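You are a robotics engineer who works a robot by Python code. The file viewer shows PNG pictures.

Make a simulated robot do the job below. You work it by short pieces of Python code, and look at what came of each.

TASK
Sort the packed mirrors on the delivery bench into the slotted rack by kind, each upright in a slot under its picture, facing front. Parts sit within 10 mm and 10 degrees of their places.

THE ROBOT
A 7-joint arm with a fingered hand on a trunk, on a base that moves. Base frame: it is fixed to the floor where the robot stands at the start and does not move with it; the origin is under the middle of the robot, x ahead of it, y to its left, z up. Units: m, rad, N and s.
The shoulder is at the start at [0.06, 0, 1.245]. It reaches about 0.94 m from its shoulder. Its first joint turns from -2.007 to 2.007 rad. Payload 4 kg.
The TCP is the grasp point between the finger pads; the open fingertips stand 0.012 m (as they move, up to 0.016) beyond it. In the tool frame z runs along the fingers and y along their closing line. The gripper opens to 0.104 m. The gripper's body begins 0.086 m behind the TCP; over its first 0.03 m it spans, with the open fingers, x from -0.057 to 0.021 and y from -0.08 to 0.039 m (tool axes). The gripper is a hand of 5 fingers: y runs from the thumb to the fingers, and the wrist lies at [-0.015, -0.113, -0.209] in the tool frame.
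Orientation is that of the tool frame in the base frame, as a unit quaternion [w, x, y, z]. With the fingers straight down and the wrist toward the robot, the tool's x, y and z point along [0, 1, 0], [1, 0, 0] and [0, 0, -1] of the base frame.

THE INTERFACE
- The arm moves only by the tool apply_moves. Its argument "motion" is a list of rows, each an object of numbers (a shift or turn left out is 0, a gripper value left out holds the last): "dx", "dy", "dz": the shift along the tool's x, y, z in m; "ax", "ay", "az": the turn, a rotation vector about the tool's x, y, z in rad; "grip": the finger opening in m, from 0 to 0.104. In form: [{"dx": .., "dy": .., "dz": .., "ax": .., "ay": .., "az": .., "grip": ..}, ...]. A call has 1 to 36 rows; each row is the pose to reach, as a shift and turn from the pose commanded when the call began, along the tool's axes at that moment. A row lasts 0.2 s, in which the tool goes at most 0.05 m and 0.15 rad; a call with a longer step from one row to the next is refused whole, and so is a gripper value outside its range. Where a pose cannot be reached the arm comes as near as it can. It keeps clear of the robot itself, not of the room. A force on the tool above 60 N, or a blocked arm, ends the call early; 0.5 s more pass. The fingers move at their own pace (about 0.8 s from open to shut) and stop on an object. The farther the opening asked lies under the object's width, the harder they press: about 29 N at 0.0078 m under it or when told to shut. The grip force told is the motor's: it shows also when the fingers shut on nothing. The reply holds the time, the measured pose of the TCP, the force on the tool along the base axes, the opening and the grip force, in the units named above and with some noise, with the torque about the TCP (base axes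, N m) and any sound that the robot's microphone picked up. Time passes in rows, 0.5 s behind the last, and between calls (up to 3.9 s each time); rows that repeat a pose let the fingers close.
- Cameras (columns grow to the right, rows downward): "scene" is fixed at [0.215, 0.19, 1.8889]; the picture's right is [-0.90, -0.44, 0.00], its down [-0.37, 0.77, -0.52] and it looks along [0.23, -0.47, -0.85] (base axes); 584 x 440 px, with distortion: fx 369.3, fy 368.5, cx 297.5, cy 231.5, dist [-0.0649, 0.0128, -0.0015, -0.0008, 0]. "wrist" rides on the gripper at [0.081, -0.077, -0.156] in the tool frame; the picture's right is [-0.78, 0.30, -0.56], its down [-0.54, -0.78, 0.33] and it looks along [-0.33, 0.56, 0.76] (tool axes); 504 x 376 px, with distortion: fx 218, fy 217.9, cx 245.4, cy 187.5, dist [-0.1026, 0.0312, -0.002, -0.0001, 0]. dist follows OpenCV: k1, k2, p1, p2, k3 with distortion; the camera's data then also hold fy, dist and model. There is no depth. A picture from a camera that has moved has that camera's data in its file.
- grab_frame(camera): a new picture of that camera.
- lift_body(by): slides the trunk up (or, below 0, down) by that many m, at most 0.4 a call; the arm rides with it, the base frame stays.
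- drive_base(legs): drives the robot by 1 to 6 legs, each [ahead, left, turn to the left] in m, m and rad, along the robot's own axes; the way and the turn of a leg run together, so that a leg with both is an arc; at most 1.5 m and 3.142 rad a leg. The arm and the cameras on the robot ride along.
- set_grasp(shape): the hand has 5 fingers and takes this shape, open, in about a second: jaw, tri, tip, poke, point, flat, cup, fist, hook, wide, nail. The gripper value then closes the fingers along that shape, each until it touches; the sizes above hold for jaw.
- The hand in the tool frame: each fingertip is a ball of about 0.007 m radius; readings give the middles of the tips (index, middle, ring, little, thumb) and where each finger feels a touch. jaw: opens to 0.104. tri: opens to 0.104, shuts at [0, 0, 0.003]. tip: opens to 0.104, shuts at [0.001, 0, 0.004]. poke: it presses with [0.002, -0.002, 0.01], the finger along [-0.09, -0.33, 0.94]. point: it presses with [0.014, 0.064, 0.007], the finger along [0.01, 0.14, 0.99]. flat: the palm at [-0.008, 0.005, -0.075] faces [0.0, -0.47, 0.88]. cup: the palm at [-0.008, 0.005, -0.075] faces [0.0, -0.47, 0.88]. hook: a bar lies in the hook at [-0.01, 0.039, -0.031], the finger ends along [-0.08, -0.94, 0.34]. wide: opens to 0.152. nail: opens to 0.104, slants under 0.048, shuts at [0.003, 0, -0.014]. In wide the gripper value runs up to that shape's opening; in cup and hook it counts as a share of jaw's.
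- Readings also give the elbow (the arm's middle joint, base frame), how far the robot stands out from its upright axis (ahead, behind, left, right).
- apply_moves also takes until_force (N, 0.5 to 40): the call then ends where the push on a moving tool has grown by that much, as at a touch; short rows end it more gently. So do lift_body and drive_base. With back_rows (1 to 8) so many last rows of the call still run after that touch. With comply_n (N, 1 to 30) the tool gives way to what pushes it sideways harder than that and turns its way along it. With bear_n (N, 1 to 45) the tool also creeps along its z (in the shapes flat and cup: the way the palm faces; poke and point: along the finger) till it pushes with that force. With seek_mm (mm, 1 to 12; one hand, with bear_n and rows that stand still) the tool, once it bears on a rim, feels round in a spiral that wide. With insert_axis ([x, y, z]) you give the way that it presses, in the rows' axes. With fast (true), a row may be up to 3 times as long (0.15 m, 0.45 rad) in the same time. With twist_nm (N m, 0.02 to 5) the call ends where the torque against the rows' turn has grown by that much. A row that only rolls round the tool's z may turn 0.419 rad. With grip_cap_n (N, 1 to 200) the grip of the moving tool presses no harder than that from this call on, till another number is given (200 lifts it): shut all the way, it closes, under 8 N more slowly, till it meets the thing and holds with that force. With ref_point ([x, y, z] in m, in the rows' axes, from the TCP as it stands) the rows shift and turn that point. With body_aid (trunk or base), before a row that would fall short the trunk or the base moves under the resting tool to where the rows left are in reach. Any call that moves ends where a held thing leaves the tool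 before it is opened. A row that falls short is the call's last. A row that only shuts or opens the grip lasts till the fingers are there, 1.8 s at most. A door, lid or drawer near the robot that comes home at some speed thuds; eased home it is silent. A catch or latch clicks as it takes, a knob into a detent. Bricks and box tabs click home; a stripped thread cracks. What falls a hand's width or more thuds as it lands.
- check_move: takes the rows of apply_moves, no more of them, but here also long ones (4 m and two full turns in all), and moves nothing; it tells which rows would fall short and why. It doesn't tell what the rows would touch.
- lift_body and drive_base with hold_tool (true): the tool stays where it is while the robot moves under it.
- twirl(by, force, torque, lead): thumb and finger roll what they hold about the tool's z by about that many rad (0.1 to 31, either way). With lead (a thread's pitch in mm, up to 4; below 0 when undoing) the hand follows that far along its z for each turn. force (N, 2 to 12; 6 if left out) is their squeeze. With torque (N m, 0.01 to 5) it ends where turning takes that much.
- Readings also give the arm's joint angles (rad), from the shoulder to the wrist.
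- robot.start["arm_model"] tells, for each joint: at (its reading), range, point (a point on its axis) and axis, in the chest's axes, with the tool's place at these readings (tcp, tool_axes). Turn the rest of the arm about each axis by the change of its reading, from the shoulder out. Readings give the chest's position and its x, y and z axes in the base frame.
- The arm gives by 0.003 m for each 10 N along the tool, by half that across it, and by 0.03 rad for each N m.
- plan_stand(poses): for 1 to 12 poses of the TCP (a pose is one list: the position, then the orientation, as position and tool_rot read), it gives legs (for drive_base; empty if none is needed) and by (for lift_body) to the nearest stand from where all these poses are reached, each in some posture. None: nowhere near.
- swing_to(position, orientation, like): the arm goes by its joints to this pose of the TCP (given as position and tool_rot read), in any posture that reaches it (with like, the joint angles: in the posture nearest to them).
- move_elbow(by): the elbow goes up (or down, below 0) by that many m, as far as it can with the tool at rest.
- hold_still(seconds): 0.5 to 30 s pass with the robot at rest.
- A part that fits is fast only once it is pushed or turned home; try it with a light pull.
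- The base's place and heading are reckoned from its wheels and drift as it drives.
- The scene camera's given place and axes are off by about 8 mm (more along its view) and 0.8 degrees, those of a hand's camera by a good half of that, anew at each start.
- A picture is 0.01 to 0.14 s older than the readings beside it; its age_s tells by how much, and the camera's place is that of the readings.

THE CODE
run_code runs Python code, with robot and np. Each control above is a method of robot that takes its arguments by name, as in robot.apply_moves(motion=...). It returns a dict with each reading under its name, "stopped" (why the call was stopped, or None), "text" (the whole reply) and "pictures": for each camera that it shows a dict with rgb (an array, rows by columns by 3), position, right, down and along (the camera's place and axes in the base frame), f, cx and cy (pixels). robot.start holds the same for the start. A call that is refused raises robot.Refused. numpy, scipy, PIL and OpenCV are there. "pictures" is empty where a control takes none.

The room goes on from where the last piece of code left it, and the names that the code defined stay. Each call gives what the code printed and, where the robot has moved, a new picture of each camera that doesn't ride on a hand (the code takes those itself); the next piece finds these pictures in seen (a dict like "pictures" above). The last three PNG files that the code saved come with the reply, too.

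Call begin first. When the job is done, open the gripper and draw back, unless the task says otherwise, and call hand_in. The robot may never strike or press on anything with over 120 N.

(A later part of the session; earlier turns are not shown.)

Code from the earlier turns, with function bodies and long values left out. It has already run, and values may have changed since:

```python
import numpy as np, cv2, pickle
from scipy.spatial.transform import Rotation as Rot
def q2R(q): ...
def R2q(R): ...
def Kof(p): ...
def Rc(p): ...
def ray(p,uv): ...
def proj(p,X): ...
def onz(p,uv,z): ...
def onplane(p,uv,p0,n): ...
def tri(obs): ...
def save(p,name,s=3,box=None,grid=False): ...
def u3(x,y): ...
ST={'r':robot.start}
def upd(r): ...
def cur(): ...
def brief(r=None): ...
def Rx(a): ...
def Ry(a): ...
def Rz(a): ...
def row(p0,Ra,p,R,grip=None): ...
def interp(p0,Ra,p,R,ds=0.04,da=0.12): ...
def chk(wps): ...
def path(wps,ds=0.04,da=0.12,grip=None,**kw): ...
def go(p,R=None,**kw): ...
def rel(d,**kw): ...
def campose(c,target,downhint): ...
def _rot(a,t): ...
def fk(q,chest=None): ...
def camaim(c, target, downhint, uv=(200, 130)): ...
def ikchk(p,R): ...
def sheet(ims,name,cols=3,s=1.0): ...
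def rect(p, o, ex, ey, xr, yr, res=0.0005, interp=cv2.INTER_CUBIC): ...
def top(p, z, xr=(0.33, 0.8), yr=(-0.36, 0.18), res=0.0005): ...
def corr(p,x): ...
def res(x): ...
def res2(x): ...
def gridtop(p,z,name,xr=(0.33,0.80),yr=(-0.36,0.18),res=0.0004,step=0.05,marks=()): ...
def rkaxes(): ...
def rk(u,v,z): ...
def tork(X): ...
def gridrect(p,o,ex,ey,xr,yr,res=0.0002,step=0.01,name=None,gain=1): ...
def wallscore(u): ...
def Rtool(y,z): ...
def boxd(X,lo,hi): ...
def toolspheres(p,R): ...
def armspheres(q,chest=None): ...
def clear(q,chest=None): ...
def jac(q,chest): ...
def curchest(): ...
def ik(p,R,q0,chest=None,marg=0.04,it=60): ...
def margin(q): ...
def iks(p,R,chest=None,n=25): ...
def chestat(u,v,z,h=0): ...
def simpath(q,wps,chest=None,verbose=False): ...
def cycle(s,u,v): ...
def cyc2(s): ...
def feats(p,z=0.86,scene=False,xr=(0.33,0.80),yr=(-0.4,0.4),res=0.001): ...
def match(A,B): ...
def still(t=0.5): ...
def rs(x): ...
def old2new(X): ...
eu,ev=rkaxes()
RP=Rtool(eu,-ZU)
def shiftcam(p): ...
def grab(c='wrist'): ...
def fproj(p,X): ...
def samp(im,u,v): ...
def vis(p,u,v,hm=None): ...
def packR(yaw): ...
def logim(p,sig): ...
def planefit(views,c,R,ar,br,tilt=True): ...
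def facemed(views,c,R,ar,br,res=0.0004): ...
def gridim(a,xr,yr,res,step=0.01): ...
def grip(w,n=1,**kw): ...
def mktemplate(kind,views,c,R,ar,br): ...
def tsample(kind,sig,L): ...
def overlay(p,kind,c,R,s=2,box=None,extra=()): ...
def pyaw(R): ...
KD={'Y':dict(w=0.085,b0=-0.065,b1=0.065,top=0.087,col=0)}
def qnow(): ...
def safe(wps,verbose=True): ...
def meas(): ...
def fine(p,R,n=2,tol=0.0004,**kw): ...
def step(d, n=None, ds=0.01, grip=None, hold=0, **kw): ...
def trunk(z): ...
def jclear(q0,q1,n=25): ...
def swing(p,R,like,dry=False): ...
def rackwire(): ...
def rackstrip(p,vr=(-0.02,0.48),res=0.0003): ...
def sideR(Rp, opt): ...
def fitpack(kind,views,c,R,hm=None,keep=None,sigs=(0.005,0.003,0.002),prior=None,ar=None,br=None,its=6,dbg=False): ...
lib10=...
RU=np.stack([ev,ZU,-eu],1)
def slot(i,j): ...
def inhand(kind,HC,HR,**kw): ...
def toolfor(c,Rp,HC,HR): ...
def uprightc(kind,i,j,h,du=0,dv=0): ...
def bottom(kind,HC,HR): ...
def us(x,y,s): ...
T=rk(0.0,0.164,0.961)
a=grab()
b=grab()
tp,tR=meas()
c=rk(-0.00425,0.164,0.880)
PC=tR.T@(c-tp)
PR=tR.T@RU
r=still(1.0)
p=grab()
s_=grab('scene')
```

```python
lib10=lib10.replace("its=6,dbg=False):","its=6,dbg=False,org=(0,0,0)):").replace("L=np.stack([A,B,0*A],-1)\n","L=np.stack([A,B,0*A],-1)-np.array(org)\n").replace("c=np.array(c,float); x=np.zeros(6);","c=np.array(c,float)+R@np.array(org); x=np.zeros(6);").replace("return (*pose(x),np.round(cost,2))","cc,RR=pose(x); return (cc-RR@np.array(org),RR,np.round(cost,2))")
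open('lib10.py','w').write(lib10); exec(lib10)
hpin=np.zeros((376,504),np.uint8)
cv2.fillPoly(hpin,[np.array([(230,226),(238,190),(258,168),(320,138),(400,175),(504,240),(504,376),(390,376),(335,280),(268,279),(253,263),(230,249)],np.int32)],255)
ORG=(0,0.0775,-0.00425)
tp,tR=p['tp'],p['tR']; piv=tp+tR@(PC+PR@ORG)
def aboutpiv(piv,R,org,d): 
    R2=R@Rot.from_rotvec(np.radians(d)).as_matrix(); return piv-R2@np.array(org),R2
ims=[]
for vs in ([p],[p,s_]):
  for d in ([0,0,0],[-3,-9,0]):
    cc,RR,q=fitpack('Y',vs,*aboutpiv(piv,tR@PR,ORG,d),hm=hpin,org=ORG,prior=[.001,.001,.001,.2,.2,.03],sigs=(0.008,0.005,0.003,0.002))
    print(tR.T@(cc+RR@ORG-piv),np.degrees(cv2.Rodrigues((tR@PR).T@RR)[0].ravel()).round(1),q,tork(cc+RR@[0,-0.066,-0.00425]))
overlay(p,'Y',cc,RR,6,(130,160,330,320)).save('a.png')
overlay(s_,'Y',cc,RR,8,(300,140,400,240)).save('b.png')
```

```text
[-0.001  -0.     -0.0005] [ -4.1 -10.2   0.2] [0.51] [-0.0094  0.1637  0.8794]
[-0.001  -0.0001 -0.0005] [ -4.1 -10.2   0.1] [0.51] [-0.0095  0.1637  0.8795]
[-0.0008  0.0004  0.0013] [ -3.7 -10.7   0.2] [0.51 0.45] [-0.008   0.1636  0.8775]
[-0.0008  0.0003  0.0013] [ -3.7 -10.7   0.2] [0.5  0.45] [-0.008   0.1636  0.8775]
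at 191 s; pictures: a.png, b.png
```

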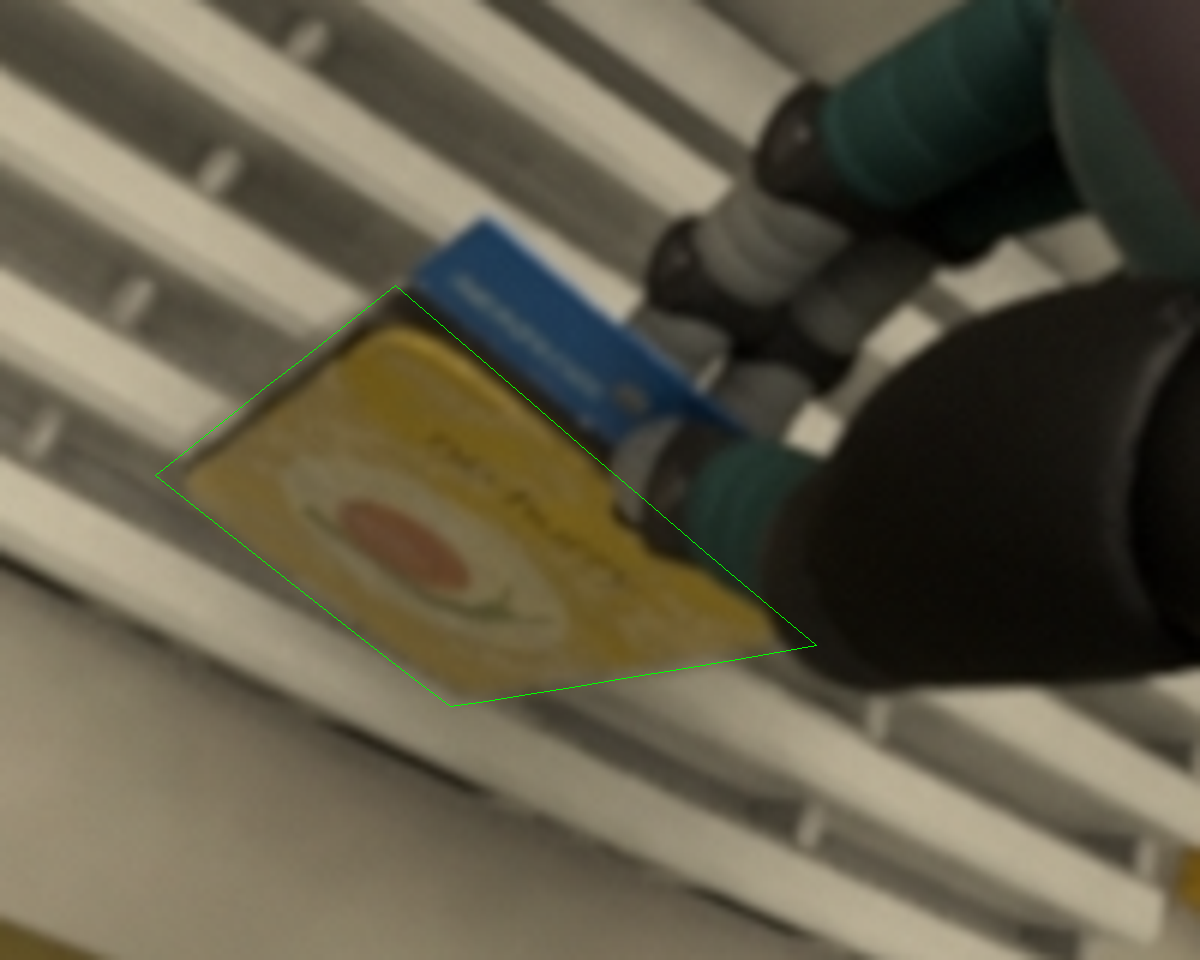

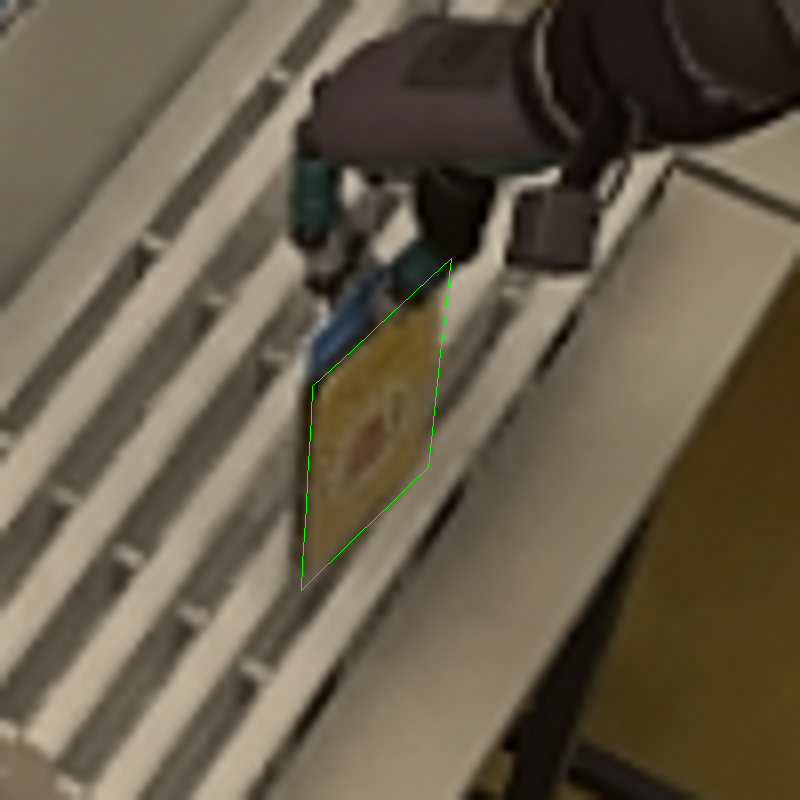

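```python
KD['Y']['org']=ORG
def pinfit(kind,PC,PR,scene=True,sigs=(0.008,0.005,0.003,0.002),quiet=False):
    p=grab(); tp,tR=p['tp'],p['tR']; org=KD[kind]['org']
    cc,RR,q=fitpack(kind,[p],tp+tR@PC,tR@PR,hm=hpin,org=org,prior=[.001,.001,.001,.2,.2,.03],sigs=sigs)
    if not quiet: print('pinfit dpiv',tR.T@(cc+RR@org-tp),'rot',np.degrees(cv2.Rodrigues((tR@PR).T@RR)[0].ravel()).round(1),q,'bottom',tork(cc+RR@[0,KD[kind]['b0'],-KD[kind]['t']/2]),'vs upright',np.degrees(cv2.Rodrigues(RU.T@RR)[0].ravel()).round(1))
    return tR.T@(cc-tp),tR.T@RR,p
def leanpose(kind,i,j,h,lean=0,du=0,dv=0):
    s=slot(i,j); R=RU@Rx(lean); k=KD[kind]
    return rk(s[0]+du,s[1]+dv,s[2]+h)-R@np.array([0,k['b0'],-k['t']/2]),R
PC,PR,p=pinfit('Y',tR.T@(cc-tp),tR.T@RR)
T1=toolfor(*leanpose('Y',4,0,0.06,6.5),PC,PR); T2=toolfor(*leanpose('Y',4,0,0.040,6.5,0.0005),PC,PR)
print(tork(T2[0]),tork(T2[0]+T2[1]@[-0.009,0.047,-0.031]))
W=[(np.r_[cur()[0][:2],T1[0][2]],cur()[1]),(T1[0]-eu*0.02,T1[1]),T2]
o,t=safe(W)
if 'every' in t:
    brief(path(W[:2],ds=0.02,da=0.06)); still(); PC,PR,p=pinfit('Y',PC,PR)
    T2=toolfor(*leanpose('Y',4,0,0.040,6.5,0.0005),PC,PR); brief(go(*T2,ds=0.006,until_force=3)); fine(*T2,until_force=3); still(); PC,PR,p=pinfit('Y',PC,PR)
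    overlay(p,'Y',p['tp']+p['tR']@PC,p['tR']@PR,5,(110,140,330,320),extra=rackwire()).save('a.png')
```

```text
pinfit dpiv [-0.0018  0.0015  0.0053] rot [-0.6  0.3 -0. ] [0.51] bottom [-0.0093  0.1639  0.8783] vs upright [ -4.4 -10.5  -0. ]
[0.1112 0.0484 1.0715] [0.1524 0.049  1.1109]
  q [ 1.    0.62  0.05  1.84 -2.01 -0.5   1.3 ] m 0.81 e 0.000 jump 0.10 (0.141, 'board', 2) elb [-0.26  0.02  1.57]
  q [ 1.02  0.69  0.4   1.91 -1.5  -0.34  0.73] m 0.74 e 0.000 jump 0.15 (0.066, 'board', 2) elb [-0.25  0.04  1.56]
  q [ 0.98  0.77  0.4   1.85 -1.44 -0.31  0.67] m 0.80 e 0.000 jump 0.08 (0.045, 'board', 2) elb [-0.23  0.05  1.54]
  check: every row is in reach
t 194.5 pos [0.5057, -0.4062, 1.0886] F [-0.2, -0.4, -0.8] w 0.0001 gf 10.2 q [1.012, 0.682, 0.396, 1.923, -1.484, -0.339, 0.709] stop None
    touch: [[0.0098, 0.0018, 0.0041], [-0.0084, -0.0009, 0.0041], -, -, [-0.0011, -0.0005, 0.0037]]
    joints allow a turn about the tool's z of: [0.0, -5.411]
pinfit dpiv [-0.0023  0.0009  0.0054] rot [-1.8 -0.7  1. ] [0.51] bottom [0.1017 0.0501 0.9428] vs upright [ 4.6 -0.3  1.1]
t 196.6 pos [0.5272, -0.4131, 1.0718] F [0.1, 0.0, -1.0] w 0.0001 gf 10.8 q [1.016, 0.777, 0.419, 1.855, -1.419, -0.339, 0.623] stop None
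    touch: [[0.0087, 0.0018, 0.0033], [-0.0077, -0.0002, 0.0037], -, -, [-0.0007, -0.0015, 0.004]]
    joints allow a turn about the tool's z of: [0.0, -5.236]
pinfit dpiv [-0.0023  0.0008  0.0051] rot [-0.7  0.5 -0.7] [0.53] bottom [0.1277 0.0466 0.9241] vs upright [ 5.8  0.6 -1.1]
at 199 s; pictures: scene, a.png
```

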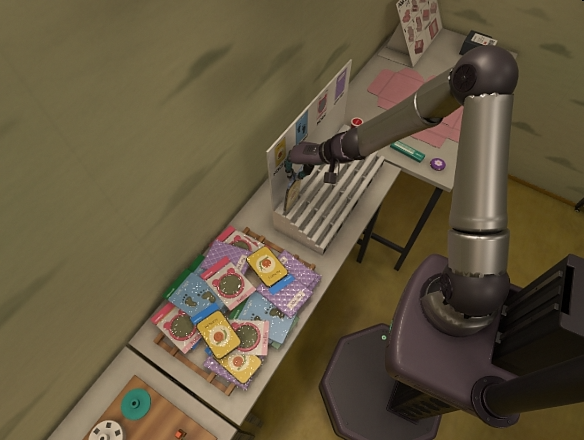

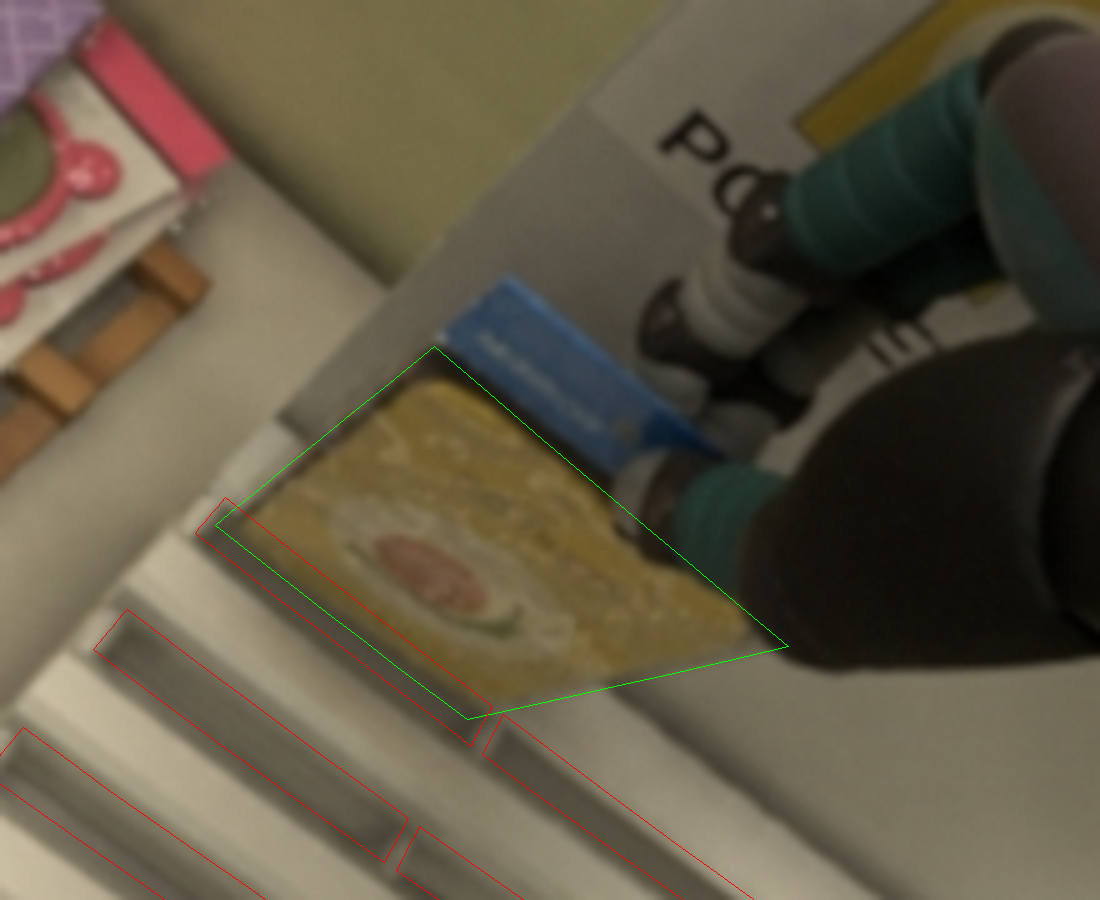

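```python
T2=toolfor(*leanpose('Y',4,0,0.040,6.5,0.0005),PC,PR); fine(*T2,until_force=3); print(bottom('Y',PC,PR))
r=step([0,0,-0.044],ds=0.0015,until_force=2.0); brief(r); print(bottom('Y',PC,PR),r['ft_torque'])
p=grab(); overlay(p,'Y',p['tp']+p['tR']@PC,p['tR']@PR,5,(110,140,330,320),extra=rackwire()).save('a.png')
```

```text
[0.1322 0.049  0.9238]
t 202.6 pos [0.5288, -0.411, 1.0617] F [0.4, 0.5, 1.2] w 0.0001 gf 10.6 q [0.99, 0.796, 0.391, 1.869, -1.251, -0.363, 0.449] stop stopped in row 11: the force on the tool changed by as much as was asked; the commanded pose now lies on the row's line, as far along as the tool got
    touch: [[0.009, 0.0025, 0.0034], [-0.0095, -0.0003, 0.004], -, -, [-0.002, -0.0005, 0.004]]
    joints allow a turn about the tool's z of: [0.0, -5.236]
    stopped in row 11: the force on the tool changed by as much as was asked; the commanded pose now lies on the row's line, as far along as the tool got
[0.1311 0.0501 0.9136] [-0.01, 0.01, -0.01]
at 203 s; pictures: scene, a.png
```

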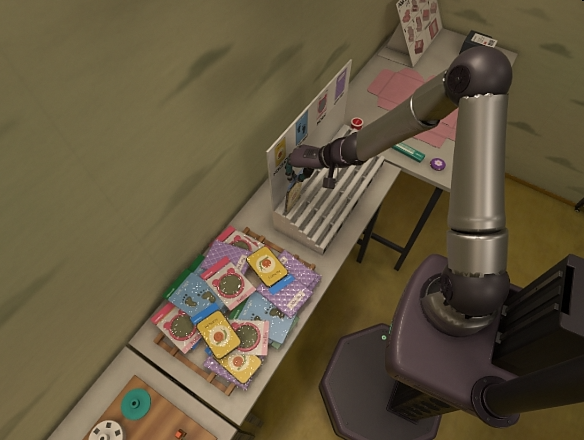

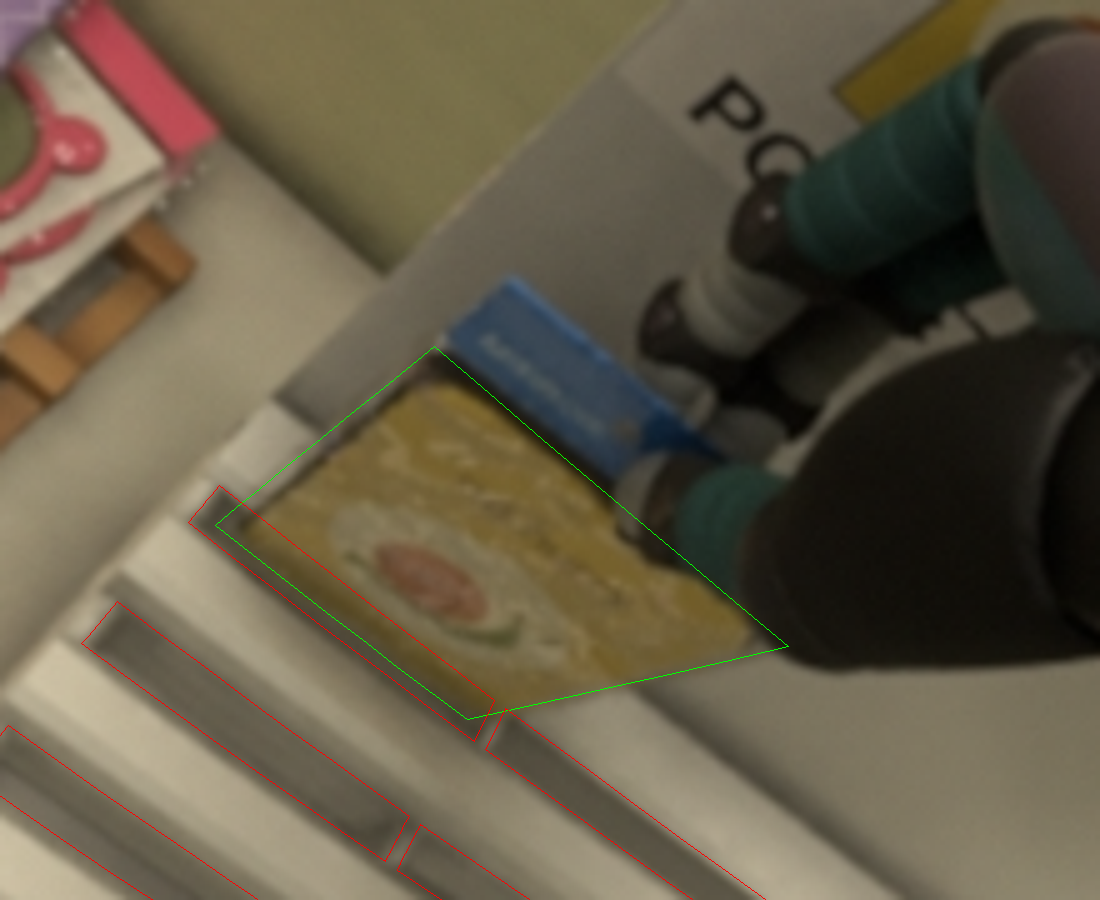

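```python
def pinfit(kind,PC,PR,sigs=(0.008,0.005,0.003,0.002),prior=[.0003,.0003,.0003,.2,.2,.03],piv=None):
    p=grab(); tp,tR=p['tp'],p['tR']; org=np.array(KD[kind]['org'])
    if piv is None: piv=ST['piv']
    cc,RR,q=fitpack(kind,[p],tp+tR@(piv-PR@org),tR@PR,hm=hpin,org=org,prior=prior,sigs=sigs)
    print('pinfit dpiv',tR.T@(cc+RR@org-tp)-piv,'rot',np.degrees(cv2.Rodrigues((tR@PR).T@RR)[0].ravel()).round(1),q,'bottom',tork(cc+RR@[0,KD[kind]['b0'],-KD[kind]['t']/2]),'vs upright',np.degrees(cv2.Rodrigues(RU.T@RR)[0].ravel()).round(1))
    return tR.T@(cc-tp),tR.T@RR,p
ST['piv']=np.array([-0.0005,0.0005,0.0046])
step([0,0,0.003],n=2); still(); PC,PR,p=pinfit('Y',PC,PR)
cc=p['tp']+p['tR']@PC; RR=p['tR']@PR
ims=[gridrect(p,cc,RR[:,0],RR[:,1],(-.06,.06),(-.08,.1),0.00025,gain=2),gridrect(p,rk(0.1297,0,0.9135),ev,eu,(-.01,.11),(-.09,.09),0.00025,gain=2)]
sheet(ims,'a.png',2)
```

```text
pinfit dpiv [-0.0002 -0.0001 -0.    ] rot [-0.4 -0.3  1.4] [0.52] bottom [0.1301 0.0519 0.9185] vs upright [ 6.2 -0.5  1.7]
at 204 s; pictures: scene, a.png
```

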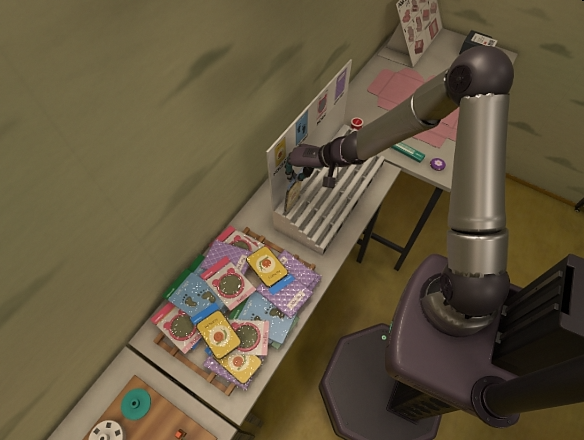

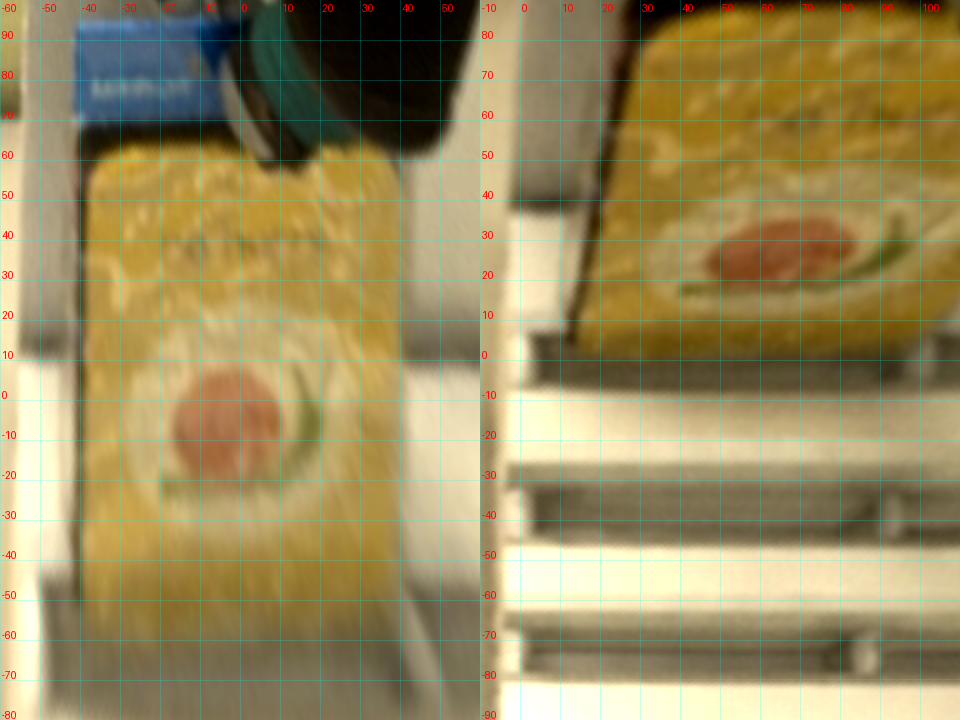

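```python
T2=toolfor(*leanpose('Y',4,0,0.037,6.5,-0.001,-0.001),PC,PR); fine(*T2,until_force=3); print(bottom('Y',PC,PR))
r=step([0,0,-0.04],ds=0.0015,until_force=2.5); brief(r); print(bottom('Y',PC,PR),r['ft_torque'])
p=grab(); overlay(p,'Y',p['tp']+p['tR']@PC,p['tR']@PR,4,(110,140,330,320),extra=rackwire()).save('a.png')
```

```text
[0.1298 0.0482 0.9221]
t 206.9 pos [0.5265, -0.4099, 1.0636] F [-0.7, -0.4, 0.8] w 0.0001 gf 9.9 q [1.025, 0.803, 0.414, 1.864, -1.339, -0.384, 0.524] stop stopped in row 4: the force on the tool changed by as much as was asked; the commanded pose now lies on the row's line, as far along as the tool got
    touch: [[0.0097, 0.0014, 0.0023], [-0.0078, -0.0013, 0.0043], -, -, [-0.0021, -0.0022, 0.0041]]
    joints allow a turn about the tool's z of: [4.189, -5.236]
    stopped in row 4: the force on the tool changed by as much as was asked; the commanded pose now lies on the row's line, as far along as the tool got
[0.1299 0.0468 0.9178] [0.0, -0.02, 0.0]
at 207 s; pictures: scene, a.png
```

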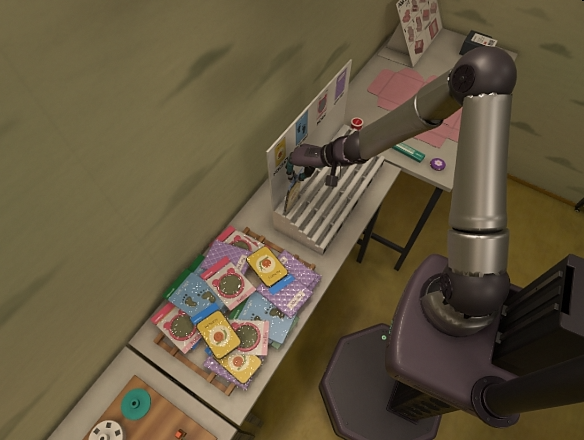

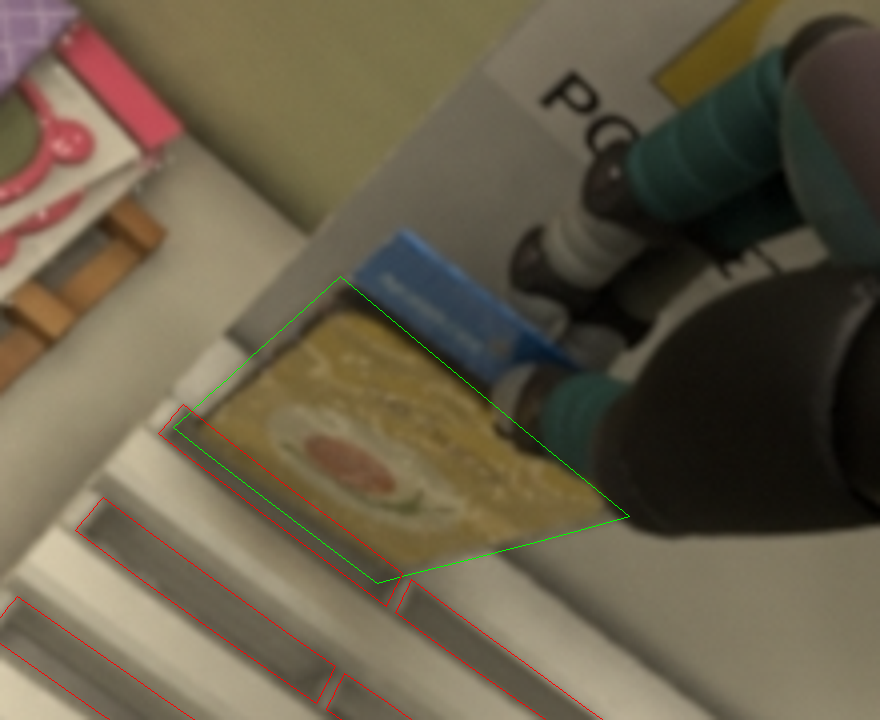

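```python
r=still(1.0); print(r['mean force'] if 'mean force' in r else r['text'],r['ft_torque'])
step([0,0,0.002],n=1); r=still(1.0); print(r['mean force'],bottom('Y',PC,PR))
step(-eu*0.003+ev*0.001,n=2); r=still(1.0); print(r['mean force'],bottom('Y',PC,PR))
r=step([0,0,-0.012],ds=0.001,until_force=2.5); brief(r); print(bottom('Y',PC,PR),still(1.0)['mean force'])
p=grab(); overlay(p,'Y',p['tp']+p['tR']@PC,p['tR']@PR,4,(110,140,330,320),extra=rackwire()).save('a.png')
```

```text
[-0.18, 0.33, 0.14] [-0.01, -0.01, 0.01]
[0.03, 0.16, -0.72] [0.13   0.048  0.9188]
[0.19, -0.1, -0.76] [0.1282 0.0488 0.9201]
t 214.0 pos [0.5246, -0.4121, 1.0554] F [0.3, -0.1, -1.3] w 0.0001 gf 10.0 q [1.023, 0.822, 0.401, 1.864, -1.307, -0.396, 0.482] stop None
    touch: [[0.0091, 0.002, 0.0031], [-0.0075, -0.0012, 0.0046], -, -, [-0.0016, -0.0028, 0.0043]]
    joints allow a turn about the tool's z of: [1.396, -5.236]
[0.1275 0.0475 0.9089] [0.32, 0.08, -0.47]
at 215 s; pictures: scene, a.png
```

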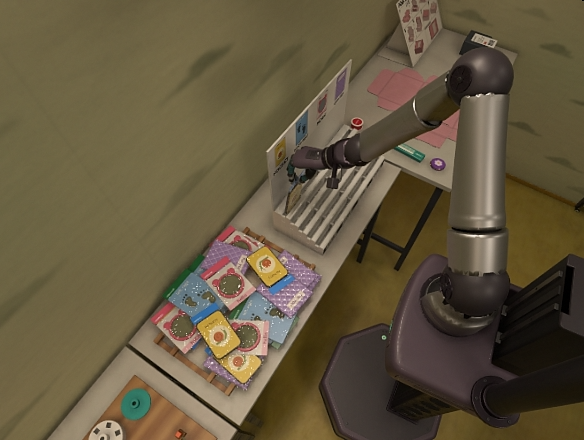

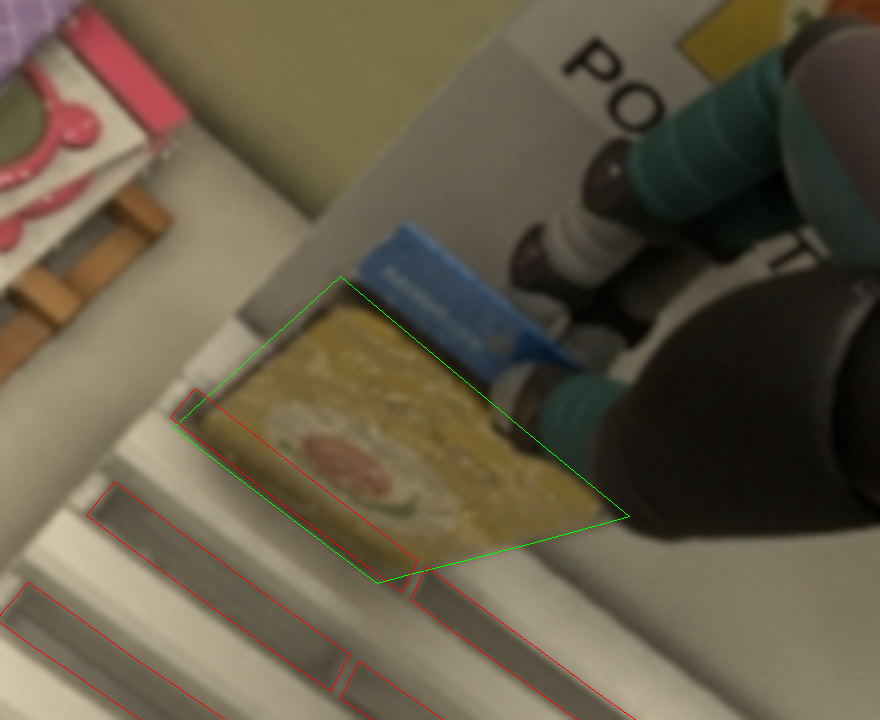

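```python
r=step([0,0,-0.028],ds=0.0015,until_force=2.5); brief(r); print(bottom('Y',PC,PR),still(1.0)['mean force'])
```

```text
t 218.7 pos [0.5253, -0.4126, 1.0345] F [4.0, -0.5, -2.3] w 0.0001 gf 9.7 q [1.004, 0.871, 0.375, 1.854, -1.236, -0.421, 0.393] stop stopped in row 16: the force on the tool changed by as much as was asked; the commanded pose now lies on the row's line, as far along as the tool got
    touch: [[0.0099, 0.0031, 0.0033], [-0.0087, -0.0013, 0.004], -, -, [-0.0014, -0.0004, 0.0042]]
    joints allow a turn about the tool's z of: [1.222, -5.236]
    stopped in row 16: the force on the tool changed by as much as was asked; the commanded pose now lies on the row's line, as far along as the tool got
[0.1279 0.0485 0.8887] [4.21, -0.48, -3.03]
at 220 s; pictures: scene
```

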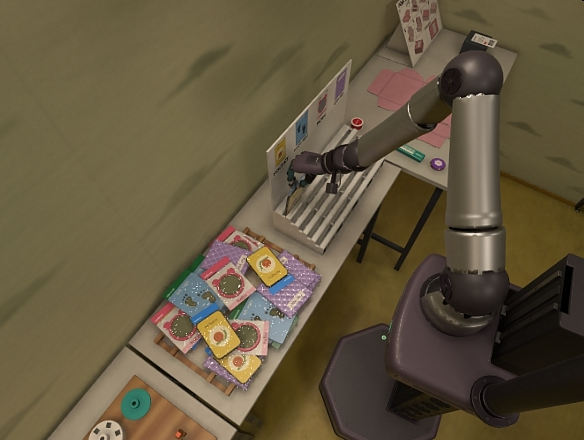

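```python
tp,tR=meas(); print('PIP',tork(tp+tR@[-0.009,0.047,-0.031]),'tcp',tork(tp))
step(eu*0.005,n=4); r=still(1.0); print(r['mean force']); tp,tR=meas(); print('PIP',tork(tp+tR@[-0.009,0.047,-0.031]))
r=step([0,0,-0.006],ds=0.001,until_force=2.5); brief(r); print(bottom('Y',PC,PR),still(1.0)['mean force'])
```

```text
PIP [0.1478 0.0501 1.0773] tcp [0.109  0.0488 1.0356]
[0.25, -0.07, -0.44]
PIP [0.1508 0.05   1.0768]
t 223.5 pos [0.5291, -0.4129, 1.0332] F [0.1, 1.0, 0.6] w 0.0001 gf 9.9 q [0.993, 0.885, 0.375, 1.836, -1.232, -0.414, 0.393] stop stopped in row 6: the force on the tool changed by as much as was asked; the commanded pose now lies on the row's line, as far along as the tool got
    touch: [[0.01, 0.0019, 0.0042], [-0.0088, -0.0024, 0.0036], -, -, [-0.0021, -0.0019, 0.0042]]
    joints allow a turn about the tool's z of: [1.222, -5.236]
    stopped in row 6: the force on the tool changed by as much as was asked; the commanded pose now lies on the row's line, as far along as the tool got
[0.1321 0.0471 0.885 ] [-0.04, 0.46, 0.55]
at 225 s; pictures: scene
```

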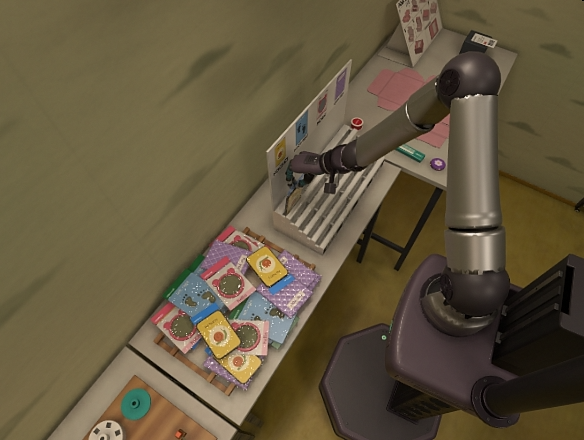

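```python
def rotv(a): return Rot.from_rotvec(ev*np.radians(a)).as_matrix()
def htilt(R): return np.degrees(np.arctan2(R[:,2]@eu,-R[2,2]))
tp,tR=meas(); print('tilt',htilt(tR),tork(tp),htilt(rotv(10)@tR))
piv=tp+tR@ST['piv']; pu=tork(piv); print(pu)
R2=rotv(28-htilt(tR))@tR; piv2=rk(0.1285,pu[1],pu[2]+0.0015); T=(piv2-R2@ST['piv'],R2)
print('PIP',tork(T[0]+R2@[-0.009,0.052,-0.031]))
o,t=safe([T])
L=interp(tp,tR,*T,0.002,0.025)
r=upd(robot.apply_moves(motion=[row(tp,tR,x,y) for x,y in L],until_force=3,grip_cap_n=6)); brief(r); print(still(1.0)['mean force']); tp,tR=meas(); print(tork(tp+tR@ST['piv']),htilt(tR))
p=grab(); overlay(p,'Y',*leanpose('Y',4,0,0.001),4,(110,120,330,300)).save('a.png')
```

```text
tilt 14.01247389100751 [0.1136 0.0475 1.0318] 24.01247389100751
[0.1153 0.0477 1.0275]
PIP [0.1579 0.048  1.085 ]
  q [ 1.01  0.98  0.34  1.87 -1.   -0.72  0.06] m 0.78 e 0.000 jump 0.14 (0.052, 'board', 2) elb [-0.21  0.09  1.48]
  check: every row is in reach
t 226.9 pos [0.5402, -0.4149, 1.0333] F [-0.3, 0.8, 0.5] w 0.0001 gf 6.2 q [1.007, 0.967, 0.332, 1.873, -0.997, -0.717, 0.068] stop None
    touch: [[0.0092, 0.0038, 0.0], [-0.0083, 0.0001, 0.002], -, -, [-0.0019, -0.0017, 0.0059]]
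    joints allow a turn about the tool's z of: [6.283, -5.061]
[-0.43, 0.36, 0.52]
[0.1277 0.0509 1.0288] 27.636006180198905
at 228 s; pictures: scene, a.png
```

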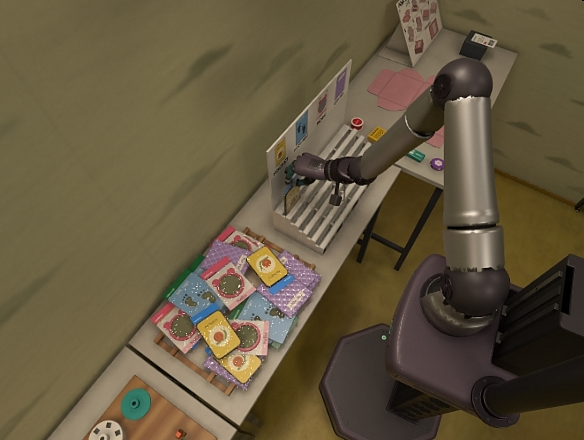

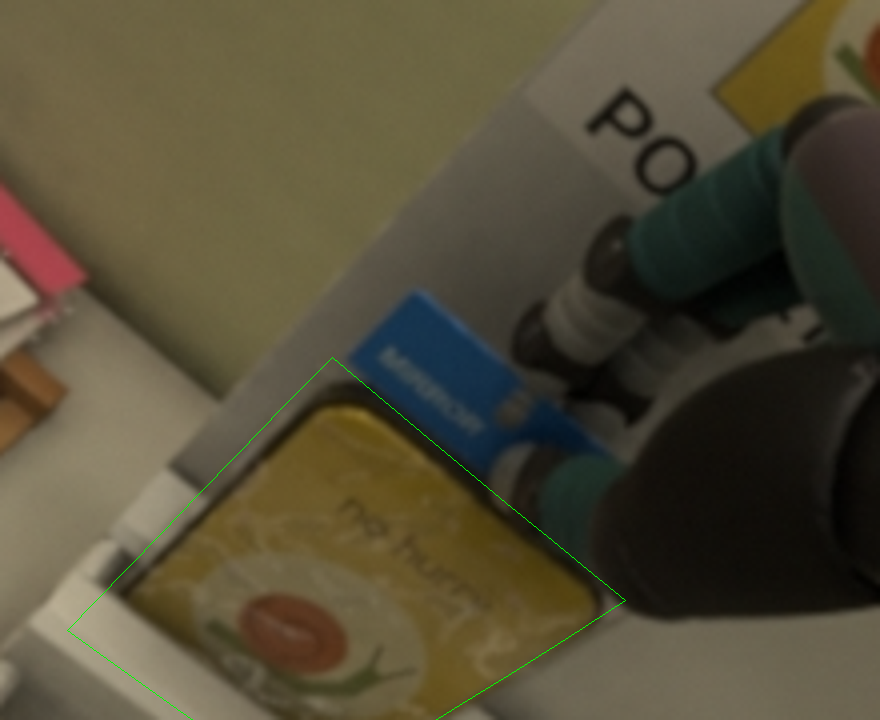

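```python
r=grip(0.011); brief(r)
r=step([0,0,0.025],ds=0.004); brief(r)
brief(step(-eu*0.05+[0,0,0.02])); still(); a=grab()
brief(go(rk(0.02,0.03,1.1),RP)); still(); b=grab()
cc,RR,q=fitpack('Y',[a,b],*leanpose('Y',4,0,0.001),br=(-0.03,0.065),hm=hpin); print(tork(cc),np.degrees(cv2.Rodrigues(RU.T@RR)[0].ravel()),q)
sheet([overlay(x,'Y',cc,RR,1.9) for x in (a,b)],'a.png',2)
```

```text
t 229.3 pos [0.5403, -0.415, 1.0332] F [-0.4, 0.7, 0.8] w 0.0103 gf 0.1 q [1.007, 0.969, 0.332, 1.873, -0.998, -0.721, 0.066] stop None
    mean force: [-0.06, -0.04, 0.09]
    joints allow a turn about the tool's z of: [6.283, -5.061]
t 231.1 pos [0.5418, -0.4128, 1.0592] F [0.7, 1.0, 0.4] w 0.0103 gf 0.1 q [1.016, 0.899, 0.347, 1.897, -1.018, -0.693, 0.119] stop None
    joints allow a turn about the tool's z of: [6.283, -5.061]
t 232.8 pos [0.4918, -0.4101, 1.0778] F [0.4, 0.3, -0.1] w 0.0103 gf 0.2 q [1.094, 0.794, 0.33, 2.042, -1.07, -0.756, 0.126] stop None
    joints allow a turn about the tool's z of: [6.283, -5.061]
t 234.9 pos [0.4383, -0.3822, 1.1025] F [1.0, -0.4, -0.3] w 0.0103 gf 0.1 q [1.063, 0.497, 0.471, 2.101, -1.857, -0.14, 1.293] stop None
    joints allow a turn about the tool's z of: [4.014, -5.585]
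[0.123  0.0503 0.9515] [-1.157   1.7093 -0.2644] [0.58 0.51]
at 235 s; pictures: scene, a.png
```

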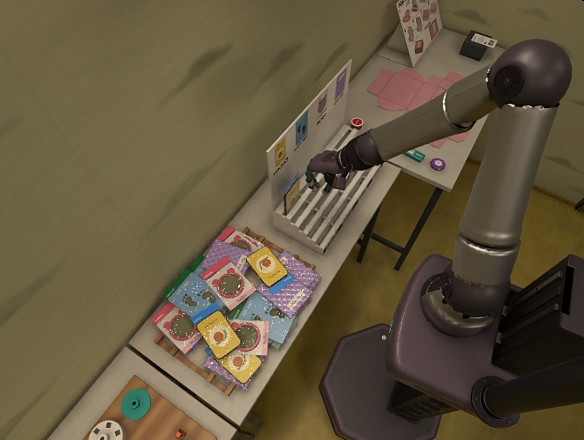

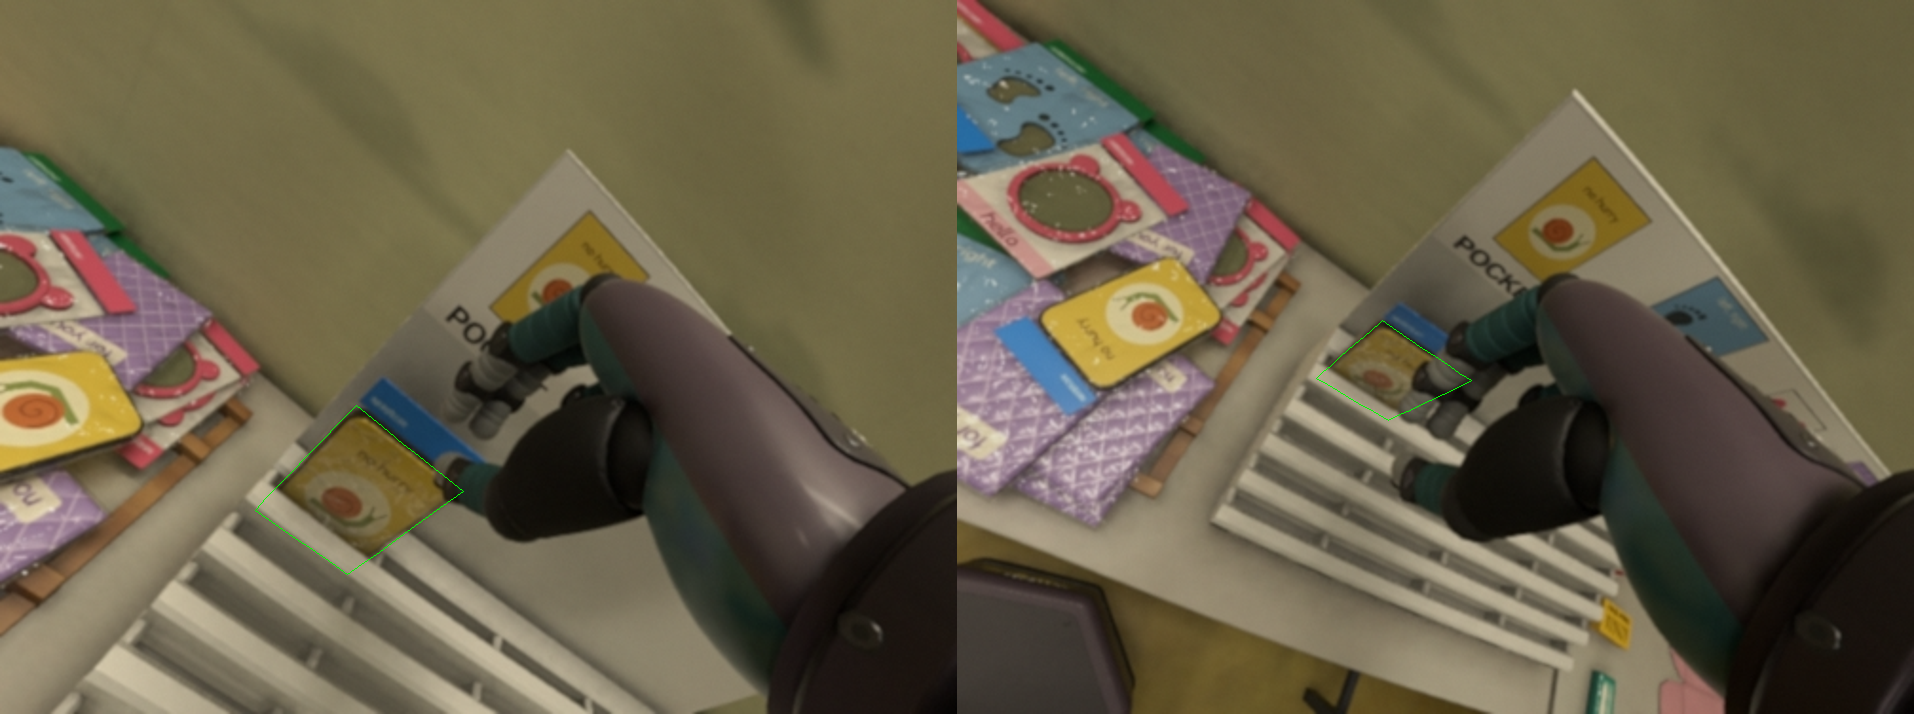

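```python
SV=[(np.array([0.47,-0.20,1.03]),Rz(45)@RP),(np.array([0.57,-0.13,1.03]),Rz(55)@Ry(20)@RP),(np.array([0.50,-0.02,1.02]),Rz(45)@Ry(10)@Rx(-12)@RP)]
W=[(rk(0.0,-0.1,1.1),Rz(45)@RP)]+SV
o,t=safe(W)
```

```text
q [ 0.9   0.5   0.47  2.11 -2.25 -0.48  1.17] m 0.53 e 0.000 jump 0.05 (0.123, 'board', 2) elb [-0.27 -0.02  1.6 ]
  q [ 0.82  0.8   0.61  2.04 -2.12 -0.18  1.03] m 0.55 e 0.000 jump 0.08 (0.137, 'board', 2) elb [-0.2   0.02  1.53]
  q [-0.14  0.86 -0.16  1.52 -2.56 -0.61  1.86] m 0.30 e 0.000 jump 0.26 (0.135, 'board', 4) elb [-0.13 -0.2   1.52]
  q [-0.26  0.72  0.09  1.94 -2.37  0.07  1.89] m 0.34 e 0.000 jump 0.15 (0.162, 'wall', 2) elb [-0.17 -0.22  1.55]
  check: every row is in reach
at 235 s; pictures: scene
```

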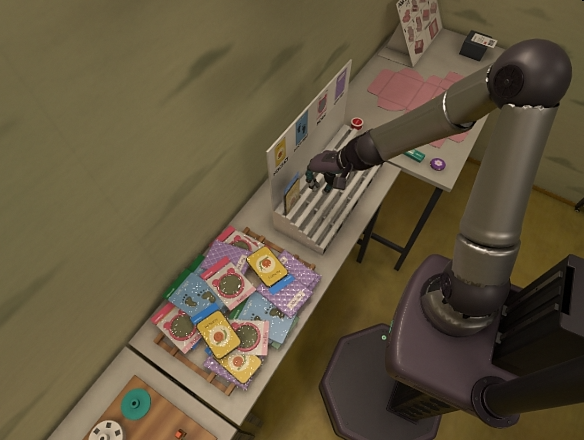

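```python
SV=[(np.array([0.48,-0.18,1.03]),Rz(75)@Ry(10)@RP),(np.array([0.60,-0.12,1.03]),Rz(70)@Ry(25)@RP),(np.array([0.58,0.02,1.03]),Rz(80)@Ry(35)@RP)]
W=[(rk(0.0,-0.1,1.1),Rz(75)@RP)]+SV
o,t=safe(W)
def survey(name='a.png',z=0.85,show=True):
    L=[]
    for p,R in SV:
        r=go(p,R)
        if r['stopped']: brief(r); break
        still(); L.append(grab())
    print('q',qnow()); return L
if 'every' in t:
    grip(0.096); brief(path(W[:1])); SVW=survey(); sheet(SVW,'a.png',3,1.25)
```

```text
q [ 0.83  0.61  0.42  1.9  -2.58 -0.83  1.05] m 0.28 e 0.000 jump 0.07 (0.118, 'board', 2) elb [-0.24 -0.01  1.58]
  q [ 0.46  0.76  0.34  1.83 -2.67 -0.54  1.3 ] m 0.19 e 0.000 jump 0.10 (0.12, 'board', 3) elb [-0.16 -0.06  1.54]
  q [-0.11  0.95 -0.07  1.32 -2.82 -0.76  1.86] m 0.04 e 0.000 jump 0.13 (0.111, 'wall', 2) elb [-0.11 -0.2   1.49]
  q [-0.54  1.05 -0.3   1.16 -2.82 -0.91  2.04] m 0.04 e 0.000 jump 0.09 (0.118, 'wall', 2) elb [-0.15 -0.32  1.46]
  check: every row is in reach
t 239.1 pos [0.4294, -0.2559, 1.0992] F [0.7, 0.1, -0.5] w 0.0962 gf 0.0 q [0.822, 0.602, 0.405, 1.908, -2.571, -0.836, 1.033] stop None
    joints allow a turn about the tool's z of: [0.873, -4.538]
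q [-0.696  1.108 -0.599  1.169 -2.489 -0.972  1.864]
at 245 s; pictures: scene, a.png
```

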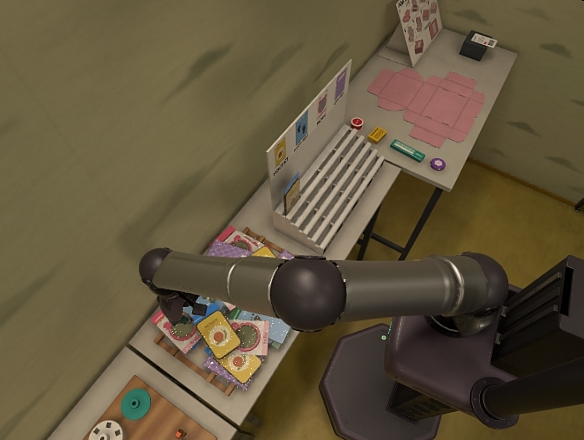

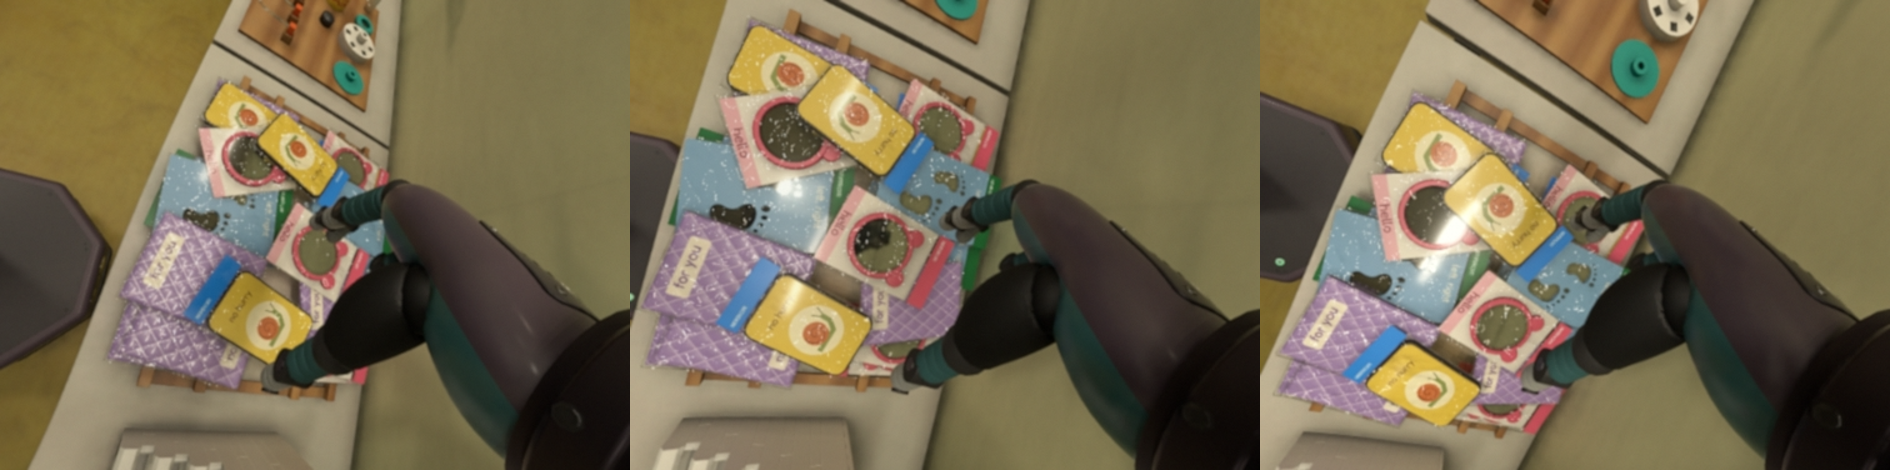

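```python
c=np.array([0.60,-0.105,0.851]); R=packR(-21)
c1,R1=planefit(SVW,c,R,(-.055,.055),(-.075,-.045)); print('band',c1+R1@[0,-.06,0],R1[:,2])
c2,R2=planefit(SVW,c,R,(-.055,.055),(.05,.085)); print('header',c2+R2@[0,.07,0],R2[:,2])
c3,R3=planefit(SVW,c,R,(-.04,.04),(-.04,.04)); print('ring',c3,R3[:,2])
sheet([gridrect(p,c,R[:,0],R[:,1],(-.07,.07),(-.09,.1),0.00025) for p in SVW],'a.png',3)
```

```text
band [ 0.5445 -0.0837  0.8452] [-0.1233  0.0605  0.9905]
header [ 0.6645 -0.1292  0.8406] [ 0.137  -0.1426  0.9803]
ring [ 0.6    -0.105   0.8494] [-0.0285  0.0761  0.9967]
at 245 s; pictures: a.png
```

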